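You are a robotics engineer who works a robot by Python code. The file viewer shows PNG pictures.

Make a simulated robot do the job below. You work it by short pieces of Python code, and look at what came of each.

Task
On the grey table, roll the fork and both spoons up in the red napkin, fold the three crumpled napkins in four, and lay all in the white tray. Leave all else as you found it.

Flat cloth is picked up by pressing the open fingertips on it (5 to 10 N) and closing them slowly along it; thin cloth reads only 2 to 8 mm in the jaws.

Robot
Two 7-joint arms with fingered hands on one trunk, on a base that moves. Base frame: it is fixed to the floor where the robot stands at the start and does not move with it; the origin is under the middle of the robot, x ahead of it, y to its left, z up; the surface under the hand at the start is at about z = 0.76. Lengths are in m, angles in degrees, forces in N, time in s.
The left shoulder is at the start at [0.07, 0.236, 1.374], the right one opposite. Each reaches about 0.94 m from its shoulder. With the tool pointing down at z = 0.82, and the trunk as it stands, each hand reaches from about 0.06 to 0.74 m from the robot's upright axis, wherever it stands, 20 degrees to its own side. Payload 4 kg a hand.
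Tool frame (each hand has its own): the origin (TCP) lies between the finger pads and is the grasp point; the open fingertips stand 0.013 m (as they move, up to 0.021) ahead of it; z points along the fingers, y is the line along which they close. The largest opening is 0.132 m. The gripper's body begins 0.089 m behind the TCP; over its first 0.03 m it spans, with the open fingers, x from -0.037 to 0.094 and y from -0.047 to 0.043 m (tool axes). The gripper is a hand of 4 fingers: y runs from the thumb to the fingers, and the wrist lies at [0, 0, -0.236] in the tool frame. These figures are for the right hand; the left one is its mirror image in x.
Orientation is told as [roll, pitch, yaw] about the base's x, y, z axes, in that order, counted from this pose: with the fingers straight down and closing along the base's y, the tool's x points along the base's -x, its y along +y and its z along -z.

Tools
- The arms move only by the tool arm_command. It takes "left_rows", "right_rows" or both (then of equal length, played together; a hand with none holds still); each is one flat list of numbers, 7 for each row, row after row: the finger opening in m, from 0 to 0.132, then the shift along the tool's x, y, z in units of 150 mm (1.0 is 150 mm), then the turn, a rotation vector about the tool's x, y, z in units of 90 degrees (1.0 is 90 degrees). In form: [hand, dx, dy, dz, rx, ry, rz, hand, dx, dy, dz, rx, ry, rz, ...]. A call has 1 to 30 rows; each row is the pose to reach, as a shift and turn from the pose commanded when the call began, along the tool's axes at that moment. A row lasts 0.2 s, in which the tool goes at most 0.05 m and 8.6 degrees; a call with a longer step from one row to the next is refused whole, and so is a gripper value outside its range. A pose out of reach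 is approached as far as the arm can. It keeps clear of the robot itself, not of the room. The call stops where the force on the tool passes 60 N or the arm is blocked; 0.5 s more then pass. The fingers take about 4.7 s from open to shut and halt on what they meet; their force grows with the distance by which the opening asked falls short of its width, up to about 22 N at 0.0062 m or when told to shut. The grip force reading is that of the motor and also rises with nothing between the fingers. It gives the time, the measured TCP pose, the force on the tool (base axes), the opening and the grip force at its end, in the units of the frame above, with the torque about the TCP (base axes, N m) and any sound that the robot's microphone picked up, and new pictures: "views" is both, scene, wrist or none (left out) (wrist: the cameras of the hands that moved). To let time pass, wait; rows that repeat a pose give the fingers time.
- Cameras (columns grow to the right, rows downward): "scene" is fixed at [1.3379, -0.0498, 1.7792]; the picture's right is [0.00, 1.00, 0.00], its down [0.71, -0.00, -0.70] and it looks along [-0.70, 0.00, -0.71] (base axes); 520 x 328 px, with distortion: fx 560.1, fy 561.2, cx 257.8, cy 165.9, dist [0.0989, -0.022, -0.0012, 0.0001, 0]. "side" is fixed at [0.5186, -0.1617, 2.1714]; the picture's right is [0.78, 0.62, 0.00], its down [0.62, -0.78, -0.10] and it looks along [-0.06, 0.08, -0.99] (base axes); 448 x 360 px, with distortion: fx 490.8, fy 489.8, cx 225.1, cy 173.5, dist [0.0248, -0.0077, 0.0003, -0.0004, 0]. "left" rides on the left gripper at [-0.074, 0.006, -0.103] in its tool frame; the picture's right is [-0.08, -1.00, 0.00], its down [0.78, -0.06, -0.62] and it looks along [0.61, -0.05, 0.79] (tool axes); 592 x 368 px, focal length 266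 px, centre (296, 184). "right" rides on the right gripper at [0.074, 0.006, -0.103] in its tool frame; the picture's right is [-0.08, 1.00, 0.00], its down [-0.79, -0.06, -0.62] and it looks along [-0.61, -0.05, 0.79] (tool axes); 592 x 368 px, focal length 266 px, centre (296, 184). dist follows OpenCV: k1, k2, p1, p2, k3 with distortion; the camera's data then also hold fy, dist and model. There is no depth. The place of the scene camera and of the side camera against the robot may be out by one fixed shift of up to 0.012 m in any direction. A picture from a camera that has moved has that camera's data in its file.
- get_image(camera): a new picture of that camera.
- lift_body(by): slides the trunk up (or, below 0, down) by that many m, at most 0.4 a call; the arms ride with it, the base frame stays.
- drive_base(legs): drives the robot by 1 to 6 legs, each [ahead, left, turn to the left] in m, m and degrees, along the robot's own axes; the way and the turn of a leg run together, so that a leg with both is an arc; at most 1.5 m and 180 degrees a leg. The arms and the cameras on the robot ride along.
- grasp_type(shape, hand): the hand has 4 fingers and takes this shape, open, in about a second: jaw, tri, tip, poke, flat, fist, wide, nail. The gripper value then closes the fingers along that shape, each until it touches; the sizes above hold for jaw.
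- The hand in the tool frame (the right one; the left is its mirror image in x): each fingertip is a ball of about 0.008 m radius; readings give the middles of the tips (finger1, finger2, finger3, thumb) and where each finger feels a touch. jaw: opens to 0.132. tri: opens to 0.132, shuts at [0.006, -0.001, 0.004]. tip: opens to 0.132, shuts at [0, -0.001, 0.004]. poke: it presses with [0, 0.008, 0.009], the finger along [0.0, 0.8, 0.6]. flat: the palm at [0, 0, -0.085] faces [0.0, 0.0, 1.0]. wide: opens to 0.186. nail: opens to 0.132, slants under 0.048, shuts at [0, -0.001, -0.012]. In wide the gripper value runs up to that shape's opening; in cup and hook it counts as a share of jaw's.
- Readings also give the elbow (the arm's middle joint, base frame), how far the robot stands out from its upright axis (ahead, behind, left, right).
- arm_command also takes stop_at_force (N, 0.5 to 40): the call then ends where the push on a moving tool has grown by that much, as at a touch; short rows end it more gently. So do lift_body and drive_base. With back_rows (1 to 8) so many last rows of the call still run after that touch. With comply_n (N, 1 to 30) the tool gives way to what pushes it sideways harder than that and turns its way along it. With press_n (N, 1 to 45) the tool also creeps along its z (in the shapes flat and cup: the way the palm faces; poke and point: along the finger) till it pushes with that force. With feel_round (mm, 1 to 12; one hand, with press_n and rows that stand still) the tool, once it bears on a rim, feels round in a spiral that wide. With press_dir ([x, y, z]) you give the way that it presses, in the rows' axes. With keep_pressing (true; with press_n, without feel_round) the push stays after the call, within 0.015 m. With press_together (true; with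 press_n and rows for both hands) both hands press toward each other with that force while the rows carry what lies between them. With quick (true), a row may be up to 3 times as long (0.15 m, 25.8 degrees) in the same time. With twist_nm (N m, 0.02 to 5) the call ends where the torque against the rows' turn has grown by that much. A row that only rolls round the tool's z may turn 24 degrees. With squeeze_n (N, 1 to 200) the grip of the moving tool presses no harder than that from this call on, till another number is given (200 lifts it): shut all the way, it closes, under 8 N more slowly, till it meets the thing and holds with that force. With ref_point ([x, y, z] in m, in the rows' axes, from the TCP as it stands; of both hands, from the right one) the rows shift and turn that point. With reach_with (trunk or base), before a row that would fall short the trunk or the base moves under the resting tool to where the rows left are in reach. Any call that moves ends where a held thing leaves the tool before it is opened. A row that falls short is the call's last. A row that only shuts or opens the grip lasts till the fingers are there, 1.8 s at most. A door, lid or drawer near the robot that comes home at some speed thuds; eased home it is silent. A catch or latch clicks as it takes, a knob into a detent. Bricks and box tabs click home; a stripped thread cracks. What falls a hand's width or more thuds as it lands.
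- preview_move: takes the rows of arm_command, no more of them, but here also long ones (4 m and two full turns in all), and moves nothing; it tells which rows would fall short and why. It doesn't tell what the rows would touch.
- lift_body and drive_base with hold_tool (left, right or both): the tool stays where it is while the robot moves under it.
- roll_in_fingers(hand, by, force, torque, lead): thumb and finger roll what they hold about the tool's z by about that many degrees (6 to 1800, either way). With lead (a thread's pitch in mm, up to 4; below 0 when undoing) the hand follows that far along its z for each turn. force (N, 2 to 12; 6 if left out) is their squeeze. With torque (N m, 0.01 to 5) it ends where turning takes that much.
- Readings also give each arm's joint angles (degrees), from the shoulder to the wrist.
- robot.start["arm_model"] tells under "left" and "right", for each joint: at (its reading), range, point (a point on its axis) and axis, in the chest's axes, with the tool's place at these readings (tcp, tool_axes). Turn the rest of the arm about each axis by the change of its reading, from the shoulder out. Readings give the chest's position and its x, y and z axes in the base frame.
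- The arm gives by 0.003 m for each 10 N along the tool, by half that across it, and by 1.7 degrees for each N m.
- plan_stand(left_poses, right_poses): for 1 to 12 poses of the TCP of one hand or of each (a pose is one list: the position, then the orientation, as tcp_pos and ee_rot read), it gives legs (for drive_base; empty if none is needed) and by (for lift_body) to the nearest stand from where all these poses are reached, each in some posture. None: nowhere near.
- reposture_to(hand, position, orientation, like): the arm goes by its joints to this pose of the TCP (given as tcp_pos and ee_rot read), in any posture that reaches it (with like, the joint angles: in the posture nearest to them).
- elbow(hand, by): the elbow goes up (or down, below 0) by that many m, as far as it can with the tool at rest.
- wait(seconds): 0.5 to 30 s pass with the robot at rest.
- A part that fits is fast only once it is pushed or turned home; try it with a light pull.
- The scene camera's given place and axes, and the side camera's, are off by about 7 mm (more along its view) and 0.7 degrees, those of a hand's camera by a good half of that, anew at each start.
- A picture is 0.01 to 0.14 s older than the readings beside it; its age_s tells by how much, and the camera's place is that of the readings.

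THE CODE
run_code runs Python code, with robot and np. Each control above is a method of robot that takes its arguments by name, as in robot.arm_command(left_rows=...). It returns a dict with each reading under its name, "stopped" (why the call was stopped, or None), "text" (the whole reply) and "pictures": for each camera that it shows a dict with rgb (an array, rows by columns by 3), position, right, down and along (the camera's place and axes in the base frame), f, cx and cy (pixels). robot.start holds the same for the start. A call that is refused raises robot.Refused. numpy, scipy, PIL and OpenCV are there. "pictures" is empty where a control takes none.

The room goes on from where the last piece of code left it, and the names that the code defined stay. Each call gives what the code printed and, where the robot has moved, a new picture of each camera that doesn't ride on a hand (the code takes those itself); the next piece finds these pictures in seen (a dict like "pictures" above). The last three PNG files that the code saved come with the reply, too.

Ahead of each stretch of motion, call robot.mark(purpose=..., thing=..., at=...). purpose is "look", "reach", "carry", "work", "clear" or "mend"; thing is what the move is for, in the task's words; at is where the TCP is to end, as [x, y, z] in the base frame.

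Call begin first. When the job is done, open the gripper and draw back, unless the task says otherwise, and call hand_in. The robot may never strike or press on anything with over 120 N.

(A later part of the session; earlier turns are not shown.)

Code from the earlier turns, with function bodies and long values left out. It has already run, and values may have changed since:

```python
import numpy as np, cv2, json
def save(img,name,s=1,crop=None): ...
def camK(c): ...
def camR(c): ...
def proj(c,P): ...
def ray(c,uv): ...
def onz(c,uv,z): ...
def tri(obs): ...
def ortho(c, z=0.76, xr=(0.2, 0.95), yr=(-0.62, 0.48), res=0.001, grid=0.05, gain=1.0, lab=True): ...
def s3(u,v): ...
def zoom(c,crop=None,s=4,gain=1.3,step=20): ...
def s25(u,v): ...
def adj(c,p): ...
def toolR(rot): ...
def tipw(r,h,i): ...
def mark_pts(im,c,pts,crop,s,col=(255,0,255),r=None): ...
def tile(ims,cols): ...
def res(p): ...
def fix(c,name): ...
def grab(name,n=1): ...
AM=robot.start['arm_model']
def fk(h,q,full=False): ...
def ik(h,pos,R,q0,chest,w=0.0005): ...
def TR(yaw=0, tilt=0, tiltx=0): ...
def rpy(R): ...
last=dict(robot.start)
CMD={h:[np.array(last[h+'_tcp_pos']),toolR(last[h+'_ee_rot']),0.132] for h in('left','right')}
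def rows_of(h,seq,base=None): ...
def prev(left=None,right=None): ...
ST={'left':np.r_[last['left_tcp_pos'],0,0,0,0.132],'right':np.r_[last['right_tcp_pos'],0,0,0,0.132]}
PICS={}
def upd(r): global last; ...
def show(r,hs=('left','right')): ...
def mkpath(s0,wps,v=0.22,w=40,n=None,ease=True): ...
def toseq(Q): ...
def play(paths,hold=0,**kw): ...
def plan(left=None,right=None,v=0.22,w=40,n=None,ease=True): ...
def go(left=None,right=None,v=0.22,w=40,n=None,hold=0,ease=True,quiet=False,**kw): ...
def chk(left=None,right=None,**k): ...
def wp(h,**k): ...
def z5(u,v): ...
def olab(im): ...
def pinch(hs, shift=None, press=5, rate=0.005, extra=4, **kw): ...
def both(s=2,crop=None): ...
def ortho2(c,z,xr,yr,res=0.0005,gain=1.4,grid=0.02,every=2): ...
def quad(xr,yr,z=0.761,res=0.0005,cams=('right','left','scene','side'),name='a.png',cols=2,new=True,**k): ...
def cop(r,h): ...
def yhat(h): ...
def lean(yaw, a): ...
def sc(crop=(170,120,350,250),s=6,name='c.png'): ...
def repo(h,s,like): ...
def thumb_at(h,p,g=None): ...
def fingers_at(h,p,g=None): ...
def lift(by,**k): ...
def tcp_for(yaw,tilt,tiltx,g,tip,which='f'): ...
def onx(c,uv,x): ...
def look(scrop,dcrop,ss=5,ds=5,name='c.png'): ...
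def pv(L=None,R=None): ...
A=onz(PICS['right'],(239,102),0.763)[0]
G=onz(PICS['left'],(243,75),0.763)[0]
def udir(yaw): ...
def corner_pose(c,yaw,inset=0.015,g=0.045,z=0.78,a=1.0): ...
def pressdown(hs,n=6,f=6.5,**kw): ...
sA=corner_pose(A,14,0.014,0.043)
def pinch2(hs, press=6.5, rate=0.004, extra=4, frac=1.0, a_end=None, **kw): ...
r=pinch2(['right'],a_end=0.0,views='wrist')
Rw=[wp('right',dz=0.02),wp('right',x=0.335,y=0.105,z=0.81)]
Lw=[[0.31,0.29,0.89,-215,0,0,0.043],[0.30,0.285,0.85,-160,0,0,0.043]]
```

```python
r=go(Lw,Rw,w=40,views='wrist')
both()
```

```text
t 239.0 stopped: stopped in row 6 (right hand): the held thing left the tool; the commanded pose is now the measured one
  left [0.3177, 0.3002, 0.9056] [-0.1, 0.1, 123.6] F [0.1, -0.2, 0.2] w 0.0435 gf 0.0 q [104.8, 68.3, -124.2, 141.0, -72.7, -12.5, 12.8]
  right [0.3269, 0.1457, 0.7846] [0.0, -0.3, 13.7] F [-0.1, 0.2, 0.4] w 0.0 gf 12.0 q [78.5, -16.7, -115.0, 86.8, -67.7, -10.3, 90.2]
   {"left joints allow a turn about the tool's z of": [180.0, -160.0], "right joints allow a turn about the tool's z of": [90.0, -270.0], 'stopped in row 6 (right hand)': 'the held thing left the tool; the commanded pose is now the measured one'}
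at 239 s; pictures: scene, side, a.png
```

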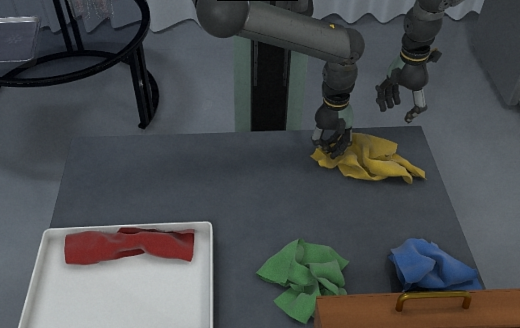

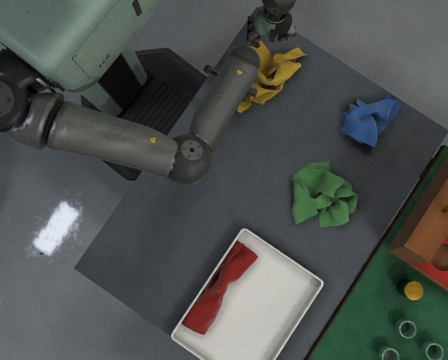

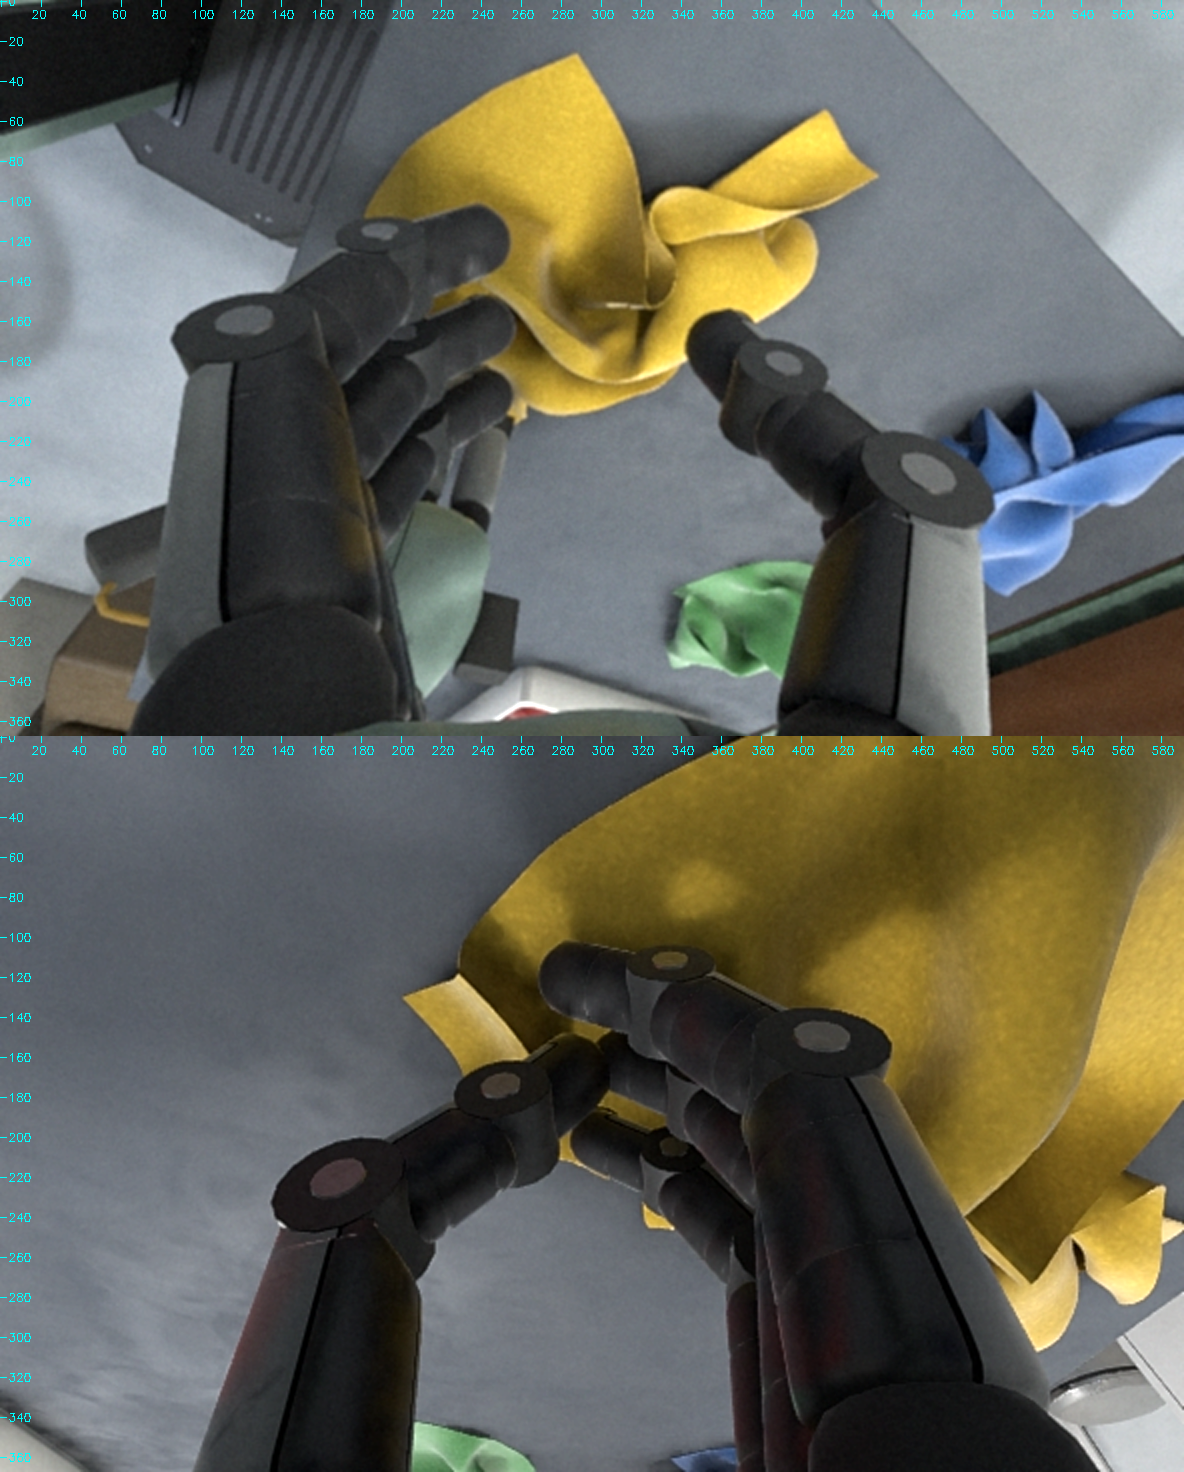

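```python
for h in ST:
    print(h,ST[h],CMD[h][0])
ST['left'][3]=123.6-360; ST['right'][4:6]=0
robot.mark(purpose='mend',thing='yellow napkin',at=[0.325,0.14,0.83])
Rw=[wp('right',z=0.835,y=0.135,g=0.045)]
Lw=[[0.305,0.285,0.87,-205,0,0,0.045]]
r=go(Lw,Rw,n=8,views='wrist')
both()
quad((0.2,0.46),(0.06,0.40),0.763,name='b.png',gain=1.1)
```

```text
left [ 3.177e-01  3.002e-01  9.056e-01 -1.600e+02  0.000e+00  0.000e+00
  4.300e-02] [0.3177 0.3002 0.9056]
right [ 0.3269  0.1457  0.7846 14.      0.      0.      0.    ] [0.3269 0.1457 0.7846]
t 241.0 stopped: None
  left [0.3051, 0.2846, 0.8701] [0.0, 0.1, 155.0] F [-0.3, -0.2, 0.5] w 0.045 gf 0.1 q [96.6, 64.8, -124.3, 139.8, -68.6, -19.6, 45.4]
  right [0.3266, 0.1353, 0.8352] [0.2, 0.0, 14.1] F [0.1, 0.4, 0.1] w 0.044 gf 0.1 q [83.2, -13.6, -109.4, 94.4, -72.5, -8.1, 93.7]
   {"left joints allow a turn about the tool's z of": [220.0, -120.0], "right joints allow a turn about the tool's z of": [80.0, -270.0]}
at 241 s; pictures: scene, side, a.png, b.png
```

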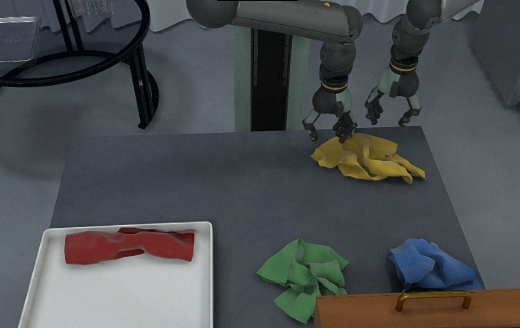

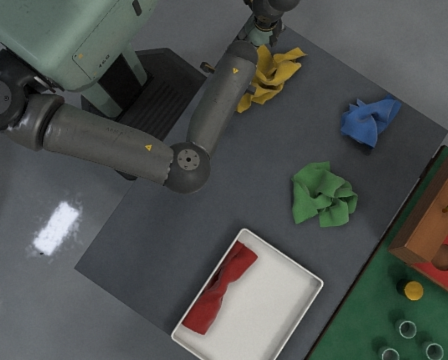

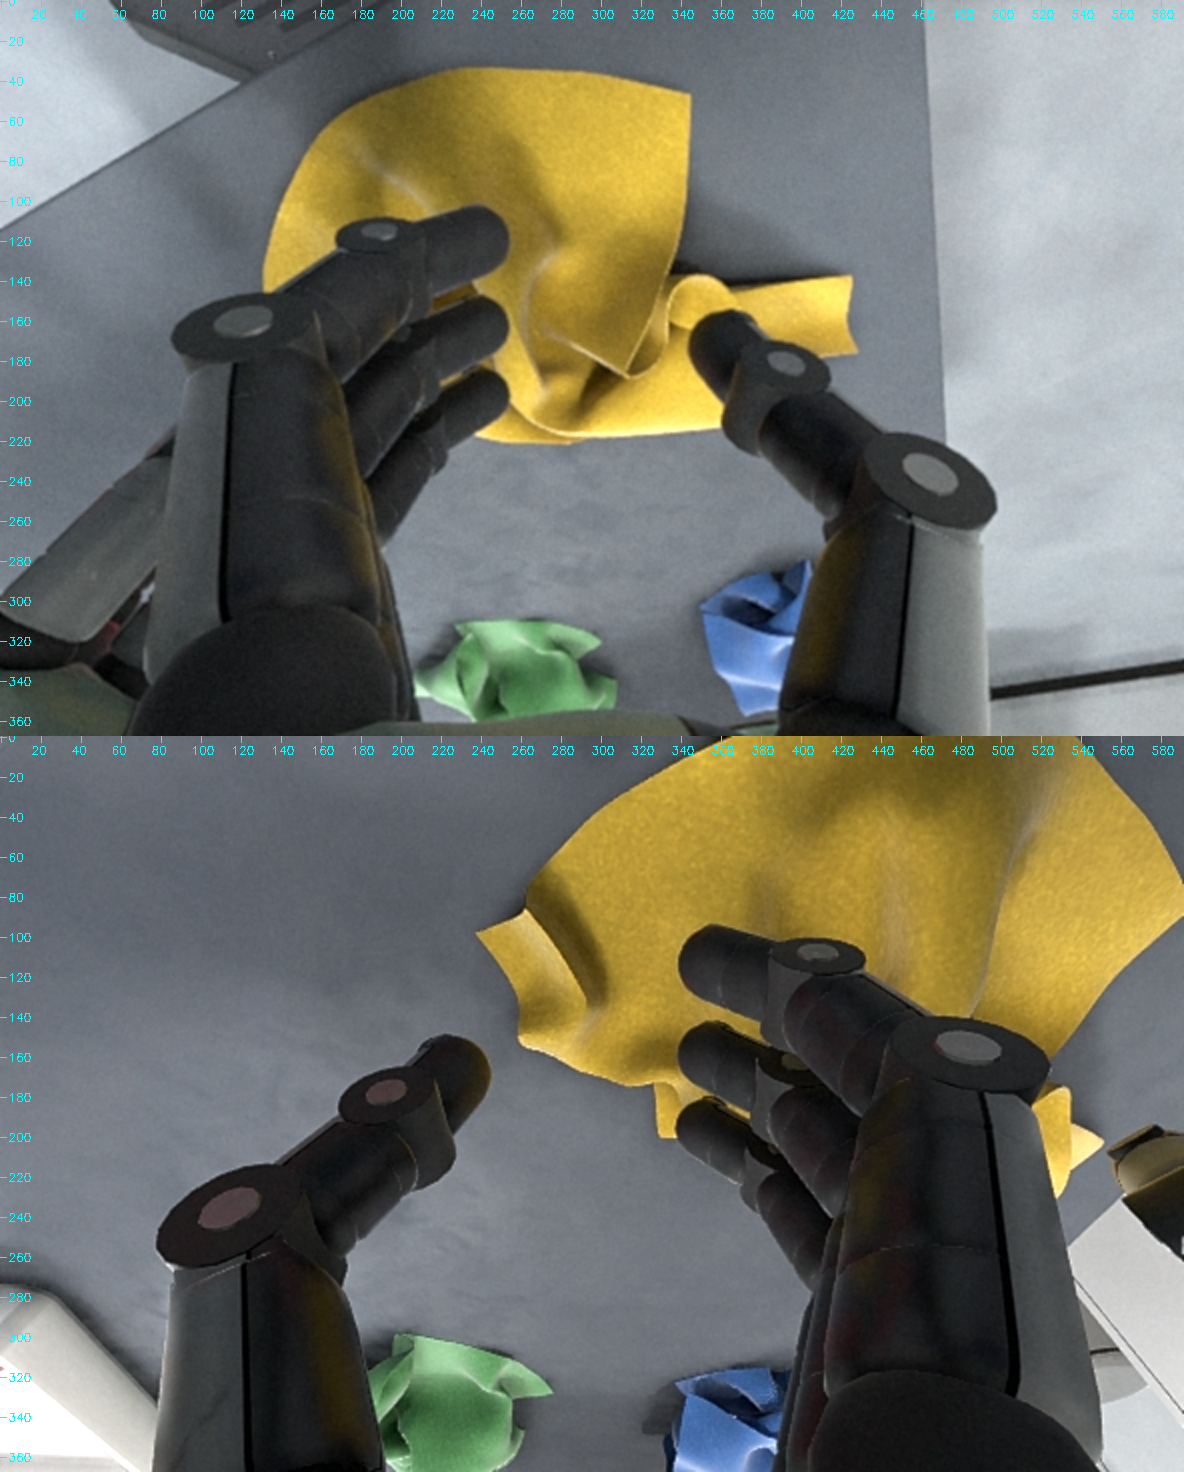

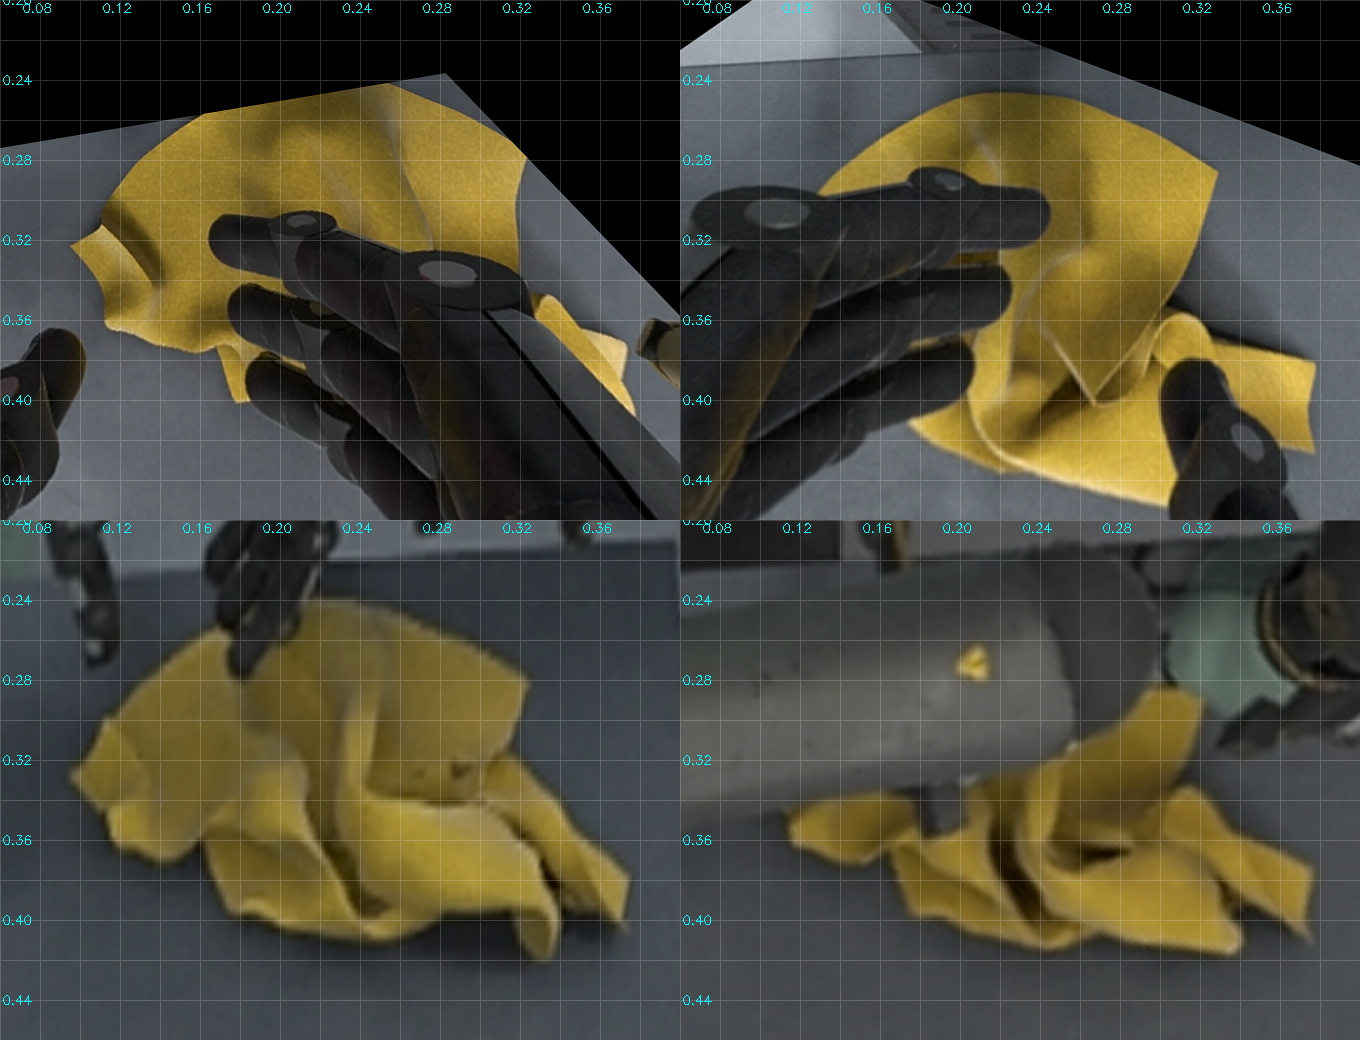

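```python
def fpose(p,yaw,g=0.045,z=0.78,a=0.5):
    y_,t_,tx_=lean(yaw,a)
    s=tcp_for(y_,t_,tx_,g,np.r_[np.array(p[:2]),0.77],'f'); s[2]=z; return s
def roll_go(left=None,right=None,n=9,**kw):
    # mostly a turn about the tool's z: may use quick rows
    return go(left,right,w=110,n=n,quick=True,**kw)
sA=fpose((0.335,0.116),208,0.046); print(sA)
sG=fpose((0.295,0.306),-337,0.046); print(sG)
robot.mark(purpose='reach',thing='yellow napkin',at=[float(x) for x in sA[:3]])
a=sA.copy(); a[2]=0.815
b=sG.copy(); b[2]=0.85; b[1]+=0.03
chk([b],[a])
r=roll_go([b],[a],n=12,views='wrist')
both()
quad((0.2,0.46),(0.06,0.40),0.763,name='b.png',gain=1.1,cams=('right','left'))
```

```text
[ 3.20426019e-01  1.43408629e-01  7.80000000e-01  2.08000000e+02
 -2.34735781e-01 -4.41473796e-01  4.60000000e-02]
[ 3.07129643e-01  2.77425438e-01  7.80000000e-01 -3.37000000e+02
  1.95365564e-01  4.60252427e-01  4.60000000e-02]
27 rows: ['right hand would fall short: row 25, 26, 27 (row 25: joint 5, 7 at its end (1 is at the shoulder); short by 0.002 m and 88.0 degrees; the last pose is in reach with the trunk moved by -0.05 m; with reach_with the robot looks for a place from which the rows are in reach)']
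t 243.7 stopped: None
  left [0.3072, 0.3072, 0.8497] [0.6, 0.0, 23.0] F [0.0, -0.7, 0.4] w 0.0459 gf 0.1 q [91.8, 68.5, -122.7, 135.9, -67.5, -21.5, -93.9]
  right [0.3208, 0.143, 0.8152] [0.6, -0.1, -151.8] F [0.4, 0.7, 0.4] w 0.045 gf 0.1 q [84.9, -17.7, -115.2, 91.8, -67.0, -5.8, -98.7]
   {"left joints allow a turn about the tool's z of": [80.0, -260.0], "right joints allow a turn about the tool's z of": [270.0, -80.0]}
at 244 s; pictures: scene, side, a.png, b.png
```

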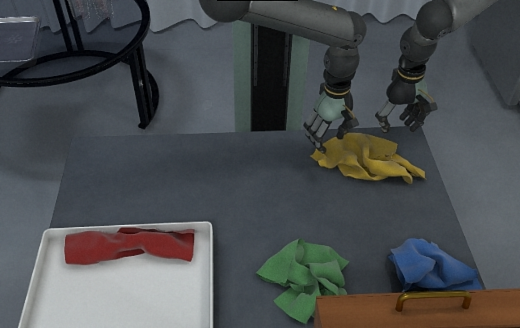

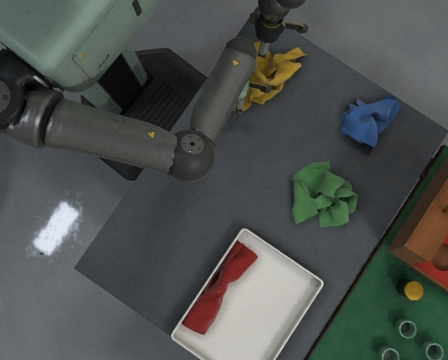

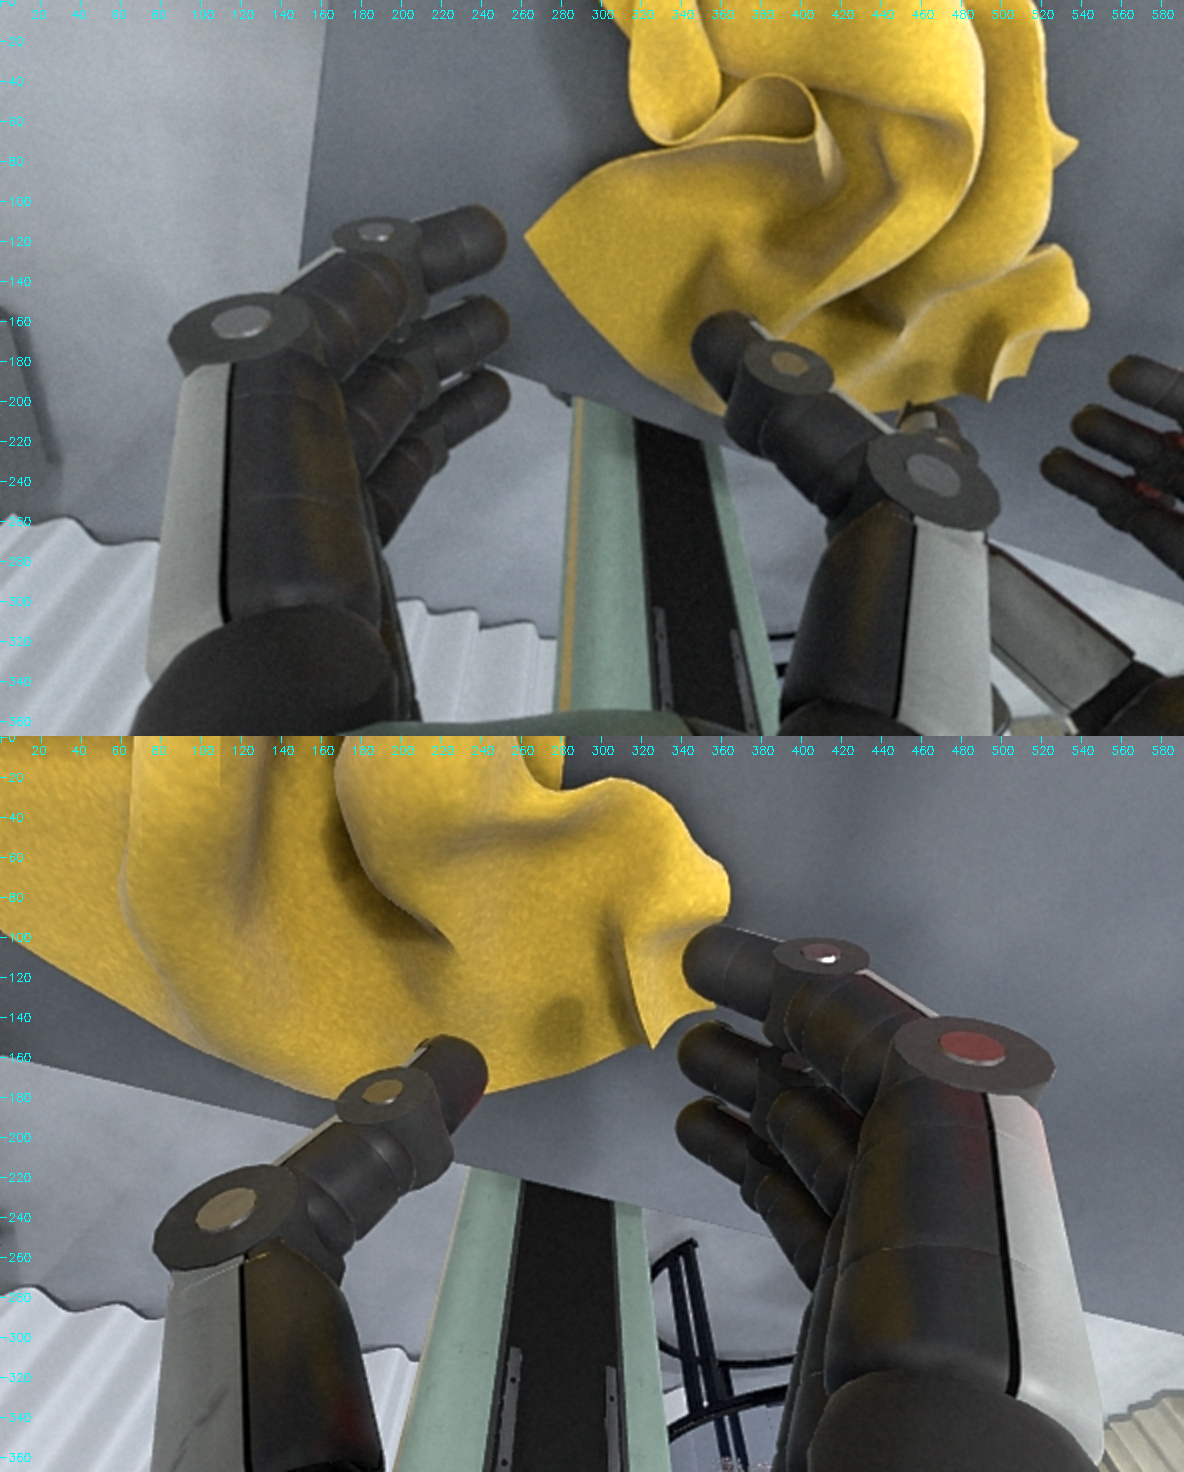

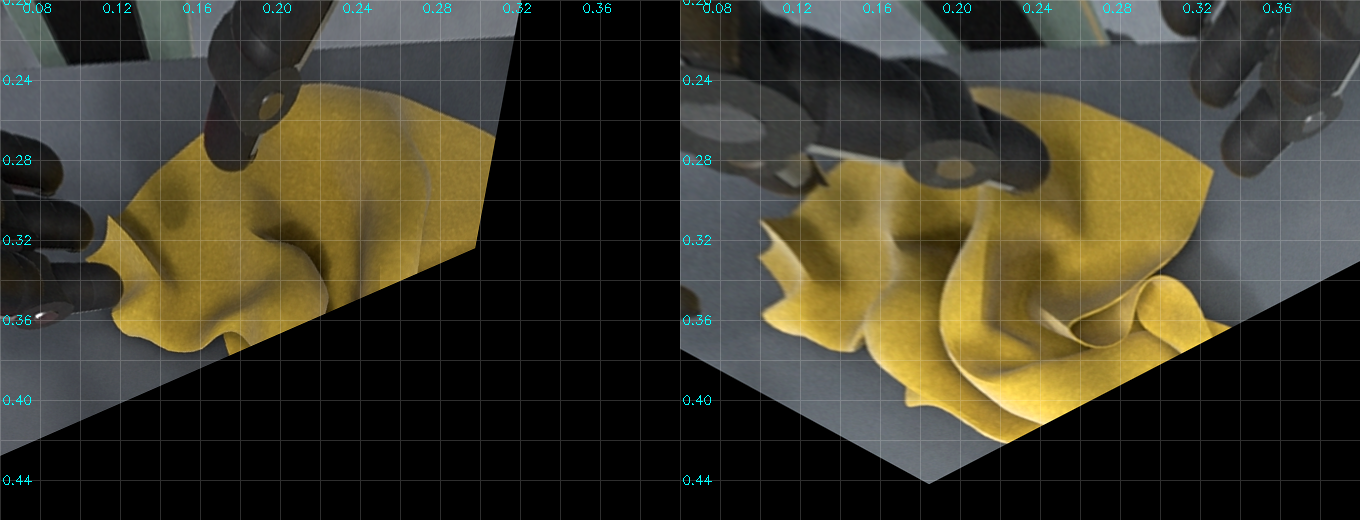

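```python
sA=fpose((0.334,0.123),208,0.046,a=0.3)
r=go(right=[sA],v=0.12,quiet=True)
r=pressdown(['right'],6); print(cop(r,'right'))
r=pinch2(['right'],views='wrist')
save(zoom(PICS['right'],None,2),'a.png')
```

```text
t 246.1 stopped: None
  right [0.3197, 0.1509, 0.7737] [0.6, 0.4, -151.9] F [-0.2, -0.5, 7.9] w 0.0454 gf 0.1 q [78.1, -19.0, -117.2, 85.0, -66.3, -9.9, -103.3]
   {'left_mean force': [-0.12, -0.49, 0.26], 'right_mean force': [0.13, -0.09, 3.58], 'right_touch': [None, None, None, [-0.0029, -0.0354, 0.0143]], "right joints allow a turn about the tool's z of": [280.0, -70.0]}
[-0.01   0.009]
t 249.5 stopped: None
  right [0.3091, 0.1702, 0.7726] [0.3, -0.2, -151.9] F [1.3, -1.0, 6.5] w 0.007 gf 12.1 q [77.1, -22.1, -117.1, 81.6, -66.7, -8.7, -103.3]
   {'left_mean force': [-0.13, -0.42, 0.2], 'right_mean force': [1.21, -1.17, 6.81], "right joints allow a turn about the tool's z of": [280.0, -70.0]}
at 250 s; pictures: scene, side, a.png
```

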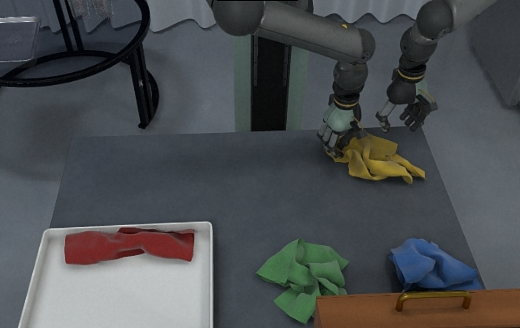

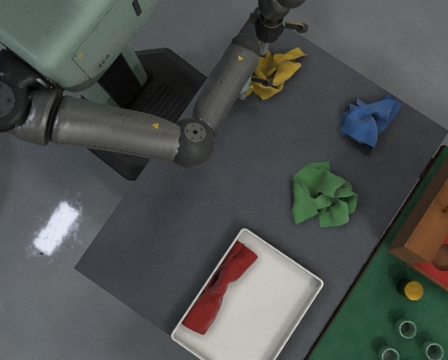

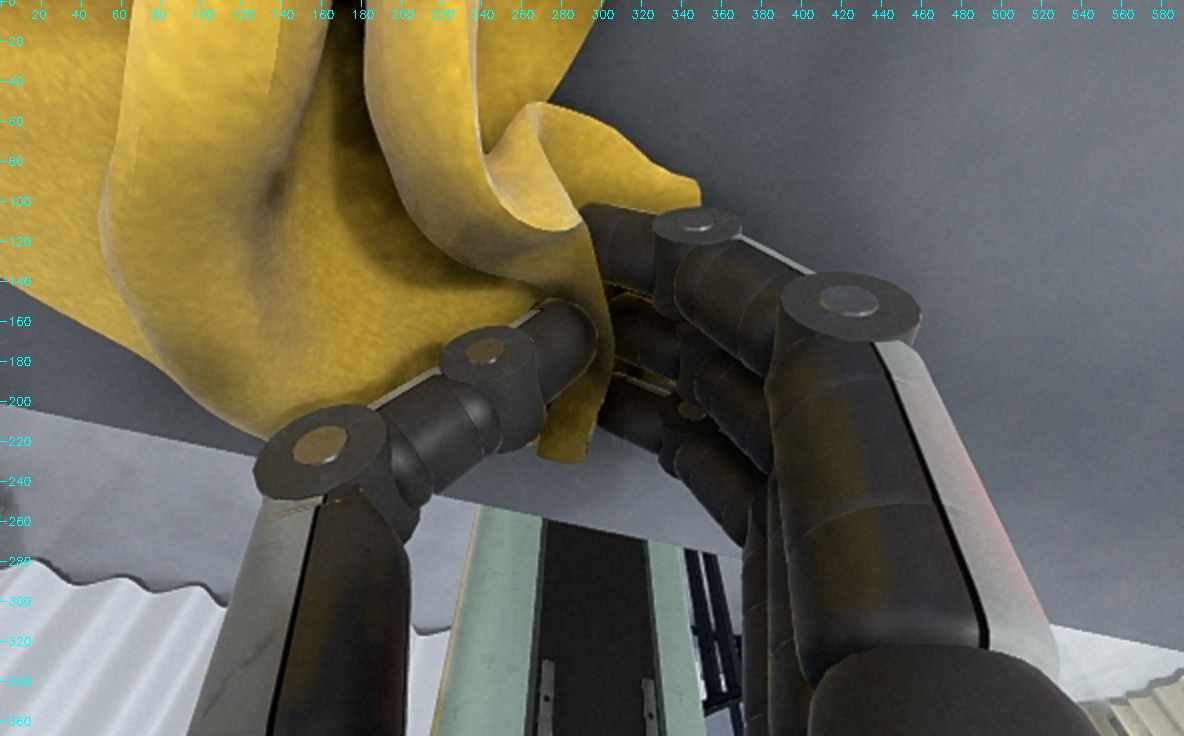

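```python
robot.mark(purpose='reach',thing='yellow napkin',at=[float(x) for x in sG[:3]])
sG=fpose((0.295,0.305),-337,0.046,z=0.782,a=0.3)
b=sG.copy(); b[2]=0.815
r=go([b,sG],[wp('right',dz=0.012,dy=-0.012),wp('right',x=0.325,y=0.125,z=0.805,tiltx=12,yaw=195)],v=0.12,views='wrist')
both()
```

```text
t 251.2 stopped: None
  left [0.307, 0.2761, 0.7821] [0.5, 0.1, 23.1] F [0.2, -0.3, 0.4] w 0.0459 gf 0.1 q [80.7, 58.7, -123.9, 127.9, -58.0, -28.5, -94.3]
  right [0.3247, 0.1253, 0.8021] [-12.0, 3.0, -165.5] F [-0.1, 0.6, 0.7] w 0.0034 gf 12.2 q [75.6, -0.6, -109.7, 102.3, -61.0, -20.6, -96.3]
   {"left joints allow a turn about the tool's z of": [80.0, -270.0], "right joints allow a turn about the tool's z of": [280.0, -90.0]}
at 251 s; pictures: scene, side, a.png
```

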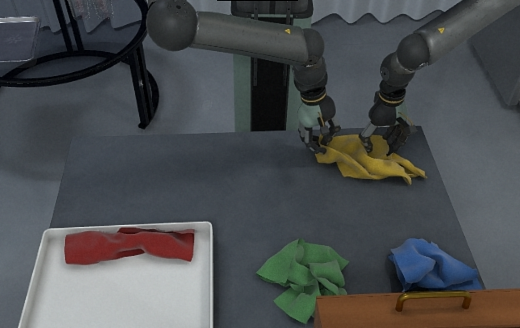

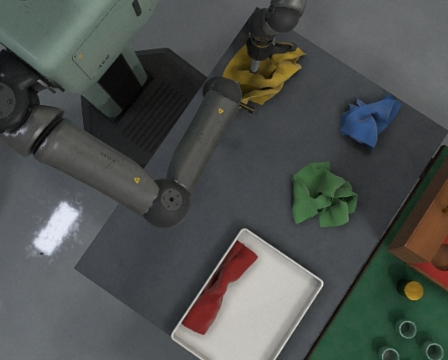

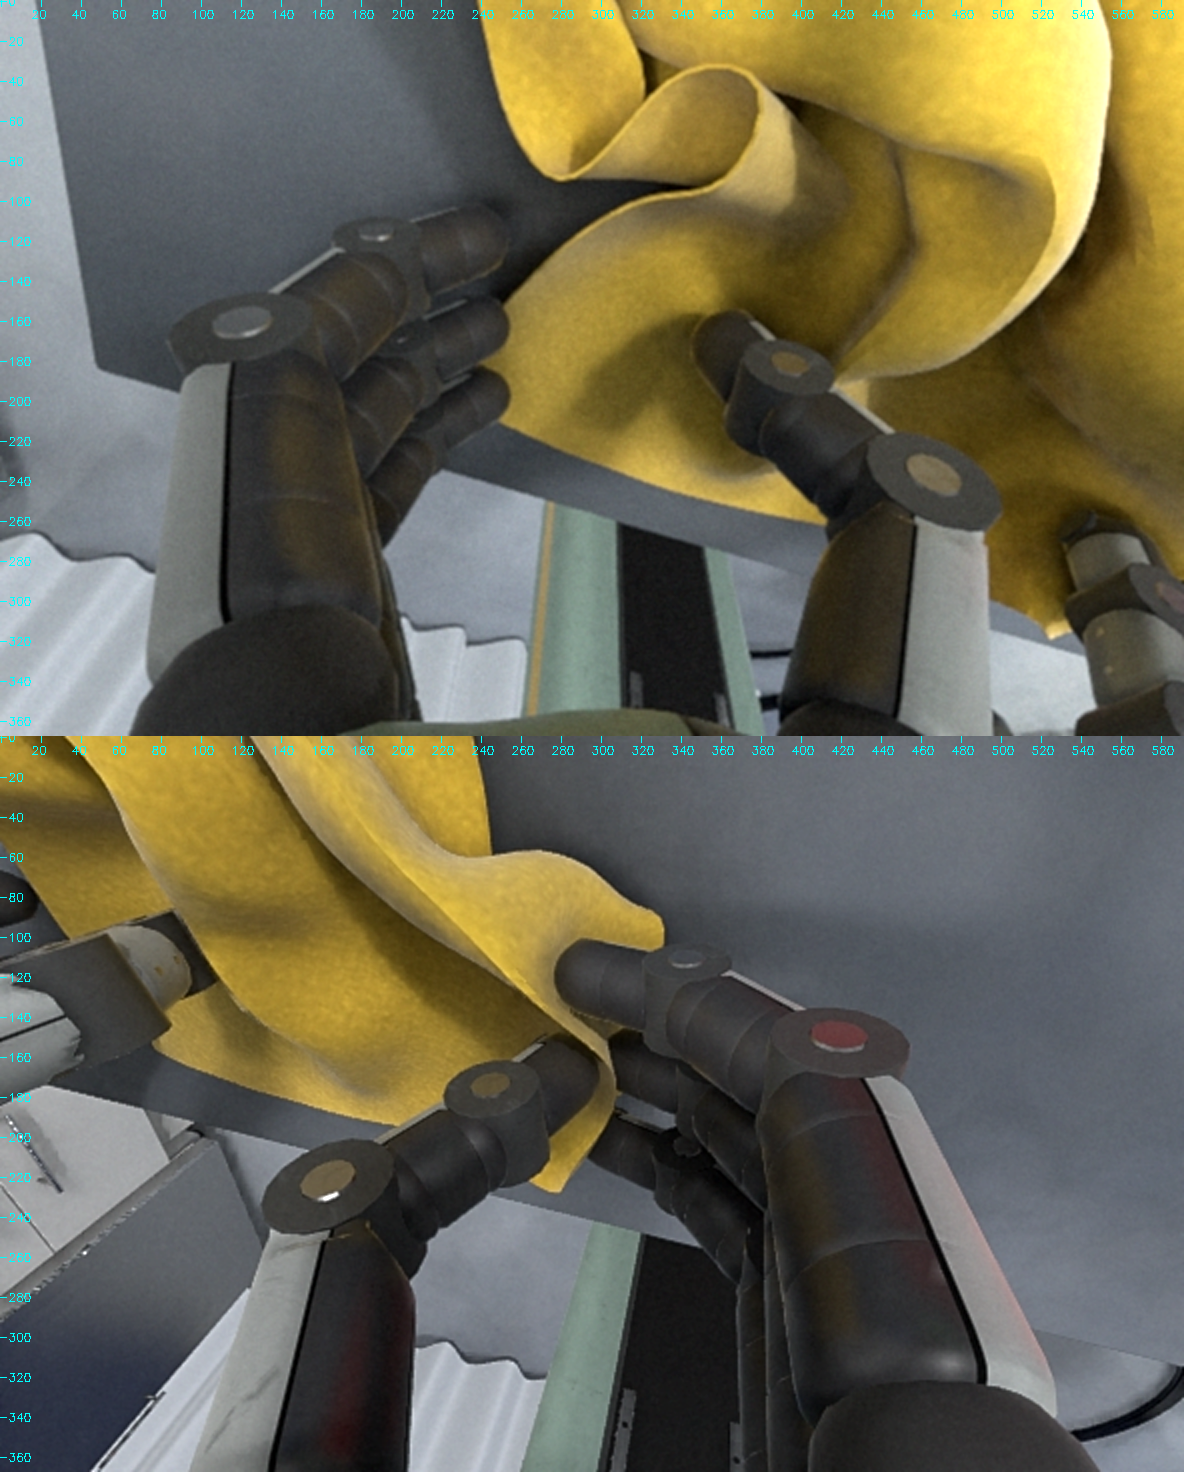

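```python
def tipsov(h,xr,yr,z=0.762,res=0.0003,gain=1.1,c=None,pose=None):
    c=c or PICS[h]; im=ortho2(c,z,xr,yr,res,gain,0.01)
    if pose is None: T=[tipw(last,h,i) for i in range(4)]
    else:
        R=TR(*pose[3:6]); g=pose[6]
        T=[pose[:3]+R@np.array(o) for o in ([0.023,g/2+0.008,0.005],[0,g/2+0.008,0.005],[-0.023,g/2+0.008,0.005],[0,-g/2-0.01,0.004])]
    for t in T: cv2.circle(im,(int((t[1]-yr[0])/res),int((t[0]-xr[0])/res)),int(0.008/res),(255,0,255),1)
    return im
PICS['scene']=grab('scene',3)
save(tile([tipsov('left',(0.23,0.38),(0.20,0.36)),tipsov('left',(0.23,0.38),(0.20,0.36),c=PICS['scene'],gain=1.6)],2),'a.png')
```

```text
at 251 s; pictures: a.png
```

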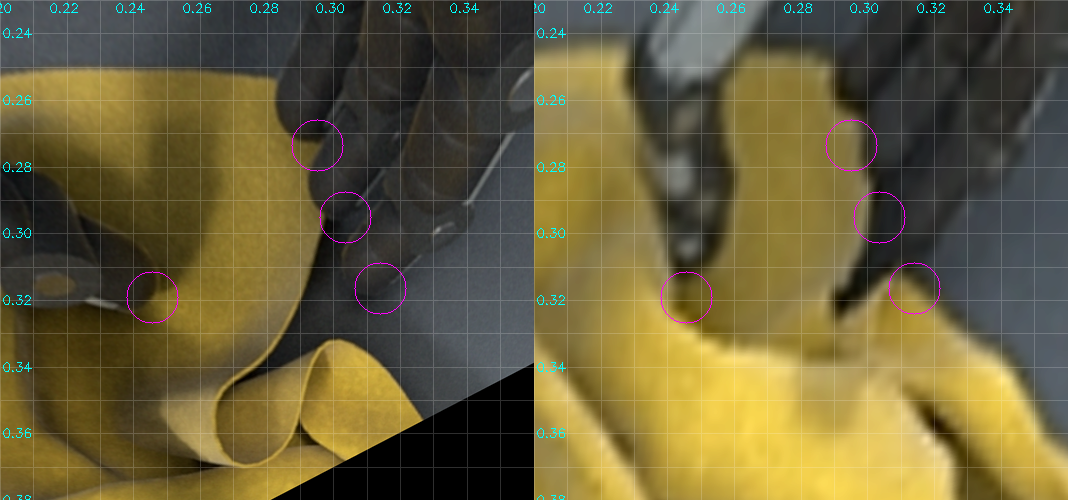

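```python
sG=fpose((0.272,0.281),-320,0.046,z=0.782,a=0.3); print(sG)
m=(ST['left']+sG)/2; m[2]=0.797
r=go(left=[m,sG],v=0.1,views='wrist',quiet=True)
save(tipsov('left',(0.23,0.38),(0.20,0.36)),'b.png')
r=pressdown(['left'],6); print(cop(r,'left'))
r=pinch2(['left'],views='wrist')
save(zoom(PICS['left'],None,2),'a.png')
```

```text
[ 2.91943131e-01  2.57233027e-01  7.82000000e-01 -3.20000000e+02
  1.92836283e-01  2.29813333e-01  4.60000000e-02]
t 254.1 stopped: None
  left [0.2916, 0.2573, 0.7747] [0.5, 0.2, 40.2] F [0.2, 0.6, 6.3] w 0.0462 gf 0.1 q [78.3, 55.6, -123.9, 128.8, -57.8, -31.1, -73.6]
   {'left_mean force': [0.02, -0.13, 1.98], 'left_touch': [None, None, None, [-0.0051, -0.0367, 0.0138]], 'right_mean force': [-0.13, 0.89, 0.54], "left joints allow a turn about the tool's z of": [100.0, -250.0]}
[-0.006  0.027]
t 257.7 stopped: None
  left [0.3063, 0.2399, 0.7744] [0.3, -0.1, 39.7] F [-0.6, 0.5, 7.5] w 0.0035 gf 11.7 q [78.2, 51.5, -122.4, 127.1, -59.1, -30.1, -70.9]
   {'left_mean force': [-1.25, 0.45, 8.0], 'right_mean force': [-0.12, 0.92, 0.51], "left joints allow a turn about the tool's z of": [100.0, -240.0]}
at 258 s; pictures: scene, side, b.png, a.png
```

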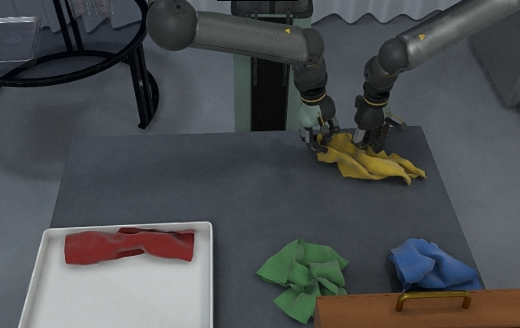

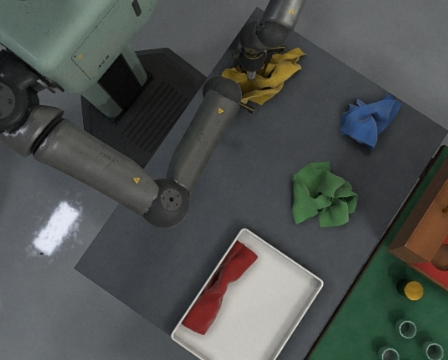

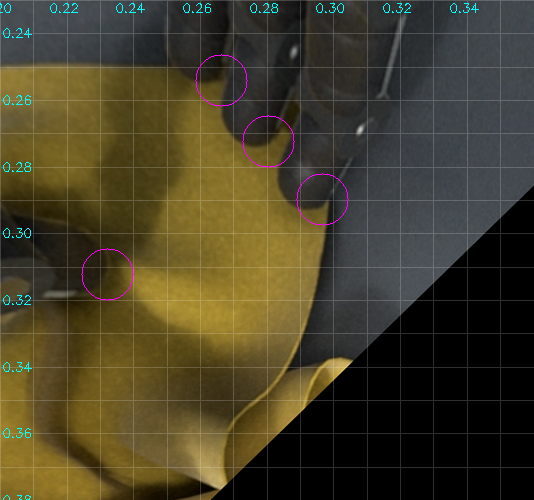

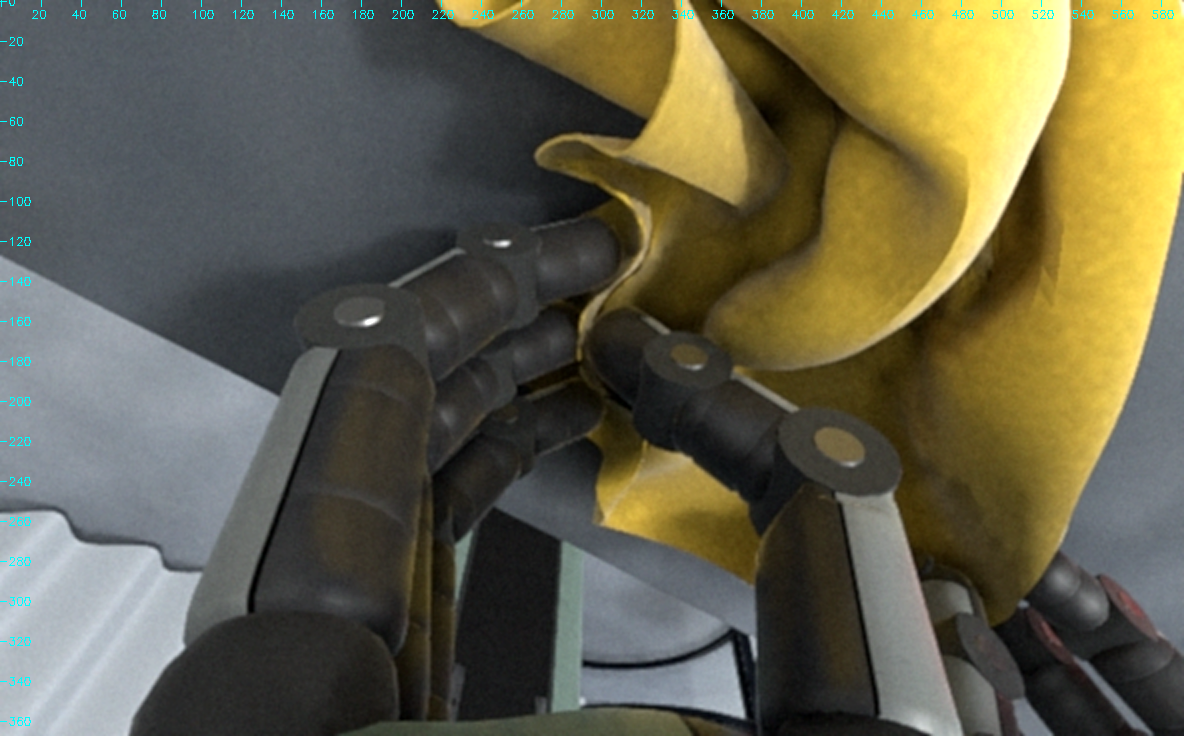

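```python
Lw=[[0.315,0.255,0.83,-315,0,-5,0],[0.36,0.215,0.96,-290,0,-22,0],[0.41,0.085,1.06,-270,0,-35,0]]
Rw=[[0.325,0.115,0.84,180,0,14,0],[0.36,0.055,0.96,130,0,25,0],[0.41,-0.085,1.06,90,0,35,0]]
chk(Lw,Rw)
for x in (0.36,0.33,0.30):
    chk(Lw+[[x,0.09,1.02,-270,0,-35,0]],Rw+[[x,-0.09,1.02,90,0,35,0]])
ch=np.array(last['chest position'])
for x in (0.41,0.33):
  for h,s,q0 in (('left',[x,0.09,1.04,-270,0,-35],last['left_joint angles']),('right',[x,-0.09,1.04,90,0,35],last['right_joint angles'])):
    q,e1,e2=ik(h,np.array(s[:3]),TR(*s[3:6]),np.array(q0),ch); print(h,q.round(),round(e1,4),round(e2,1),(fk(h,q,True)[2][3]+ch).round(2))
print(AM['left']['range'])
```

```text
16 rows: ['every row is in reach']
17 rows: ['every row is in reach']
18 rows: ['left hand would fall short: row 17, 18 (row 17: joint 4 at its end (1 is at the shoulder); short by 0.005 m and 0.0 degrees; the last pose is in reach with the trunk moved by 0.15 m; with reach_with the robot looks for a place from which the rows are in reach)', 'right hand would fall short: row 18 (row 18: joint 4 at its end (1 is at the shoulder); short by 0.011 m and 0.0 degrees; the last pose is in reach with the trunk moved by 0.05 m; with reach_with the robot looks for a place from which the rows are in reach)']
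19 rows: ['left hand would fall short: row 17, 18, 19 (row 17: joint 4 at its end (1 is at the shoulder); short by 0.024 m and 0.0 degrees; the last pose is in reach with the trunk moved by 0.1 m; with reach_with the robot looks for a place from which the rows are in reach)', 'right hand would fall short: row 17, 18, 19 (row 17: joint 4 at its end (1 is at the shoulder); short by 0.006 m and 0.0 degrees; the last pose is in reach with the trunk moved by 0.1 m; with reach_with the robot looks for a place from which the rows are in reach)']
left [ 97.  59. -96. 131. -54.  13. -14.] 0.0 0.0 [0.27 0.52 1.31]
right [ 88.  60. -86. 130. -59.  13. -16.] 0.0001 0.0 [ 0.27 -0.52  1.28]
left [ 73.  63. -67. 144. -66.   9.  -8.] 0.0038 1.3 [0.25 0.53 1.24]
right [ 49.  55. -37. 144. -84.   8.  -9.] 0.0033 1.1 [ 0.25 -0.5   1.16]
[[-66.0, 170.0], [-23.0, 147.0], [-147.0, 147.0], [2.0, 144.0], [-84.0, 84.0], [-115.0, 115.0], [-172.0, 172.0]]
at 258 s; pictures: scene, side
```

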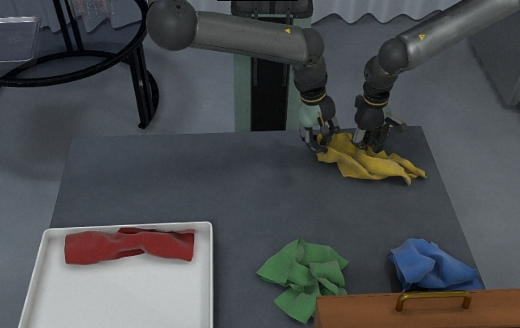

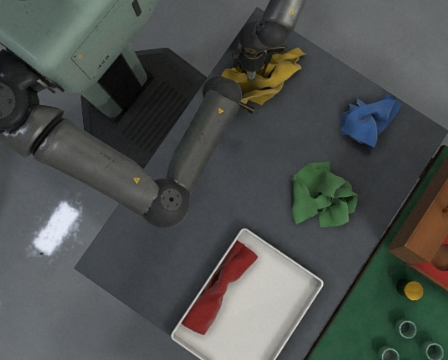

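```python
robot.mark(purpose='work',thing='yellow napkin',at=[0.41,0.0,1.06])
r=go(Lw,Rw,v=0.2,views='wrist')
both()
sc((170,0,350,200),5)
```

```text
t 262.1 stopped: None
  left [0.41, 0.0852, 1.0573] [-0.4, 35.0, 89.9] F [-0.1, -1.0, 0.1] w 0.0 gf 12.1 q [101.9, 59.4, -98.0, 132.2, -53.0, 14.4, -11.2]
  right [0.4095, -0.0849, 1.0599] [-0.2, -34.7, 90.4] F [0.3, 0.9, 0.8] w 0.0 gf 12.0 q [82.7, 58.1, -73.7, 131.4, -66.3, 13.0, -12.9]
   {"left joints allow a turn about the tool's z of": [160.0, -180.0], "right joints allow a turn about the tool's z of": [180.0, -160.0]}
at 263 s; pictures: scene, side, a.png, c.png
```

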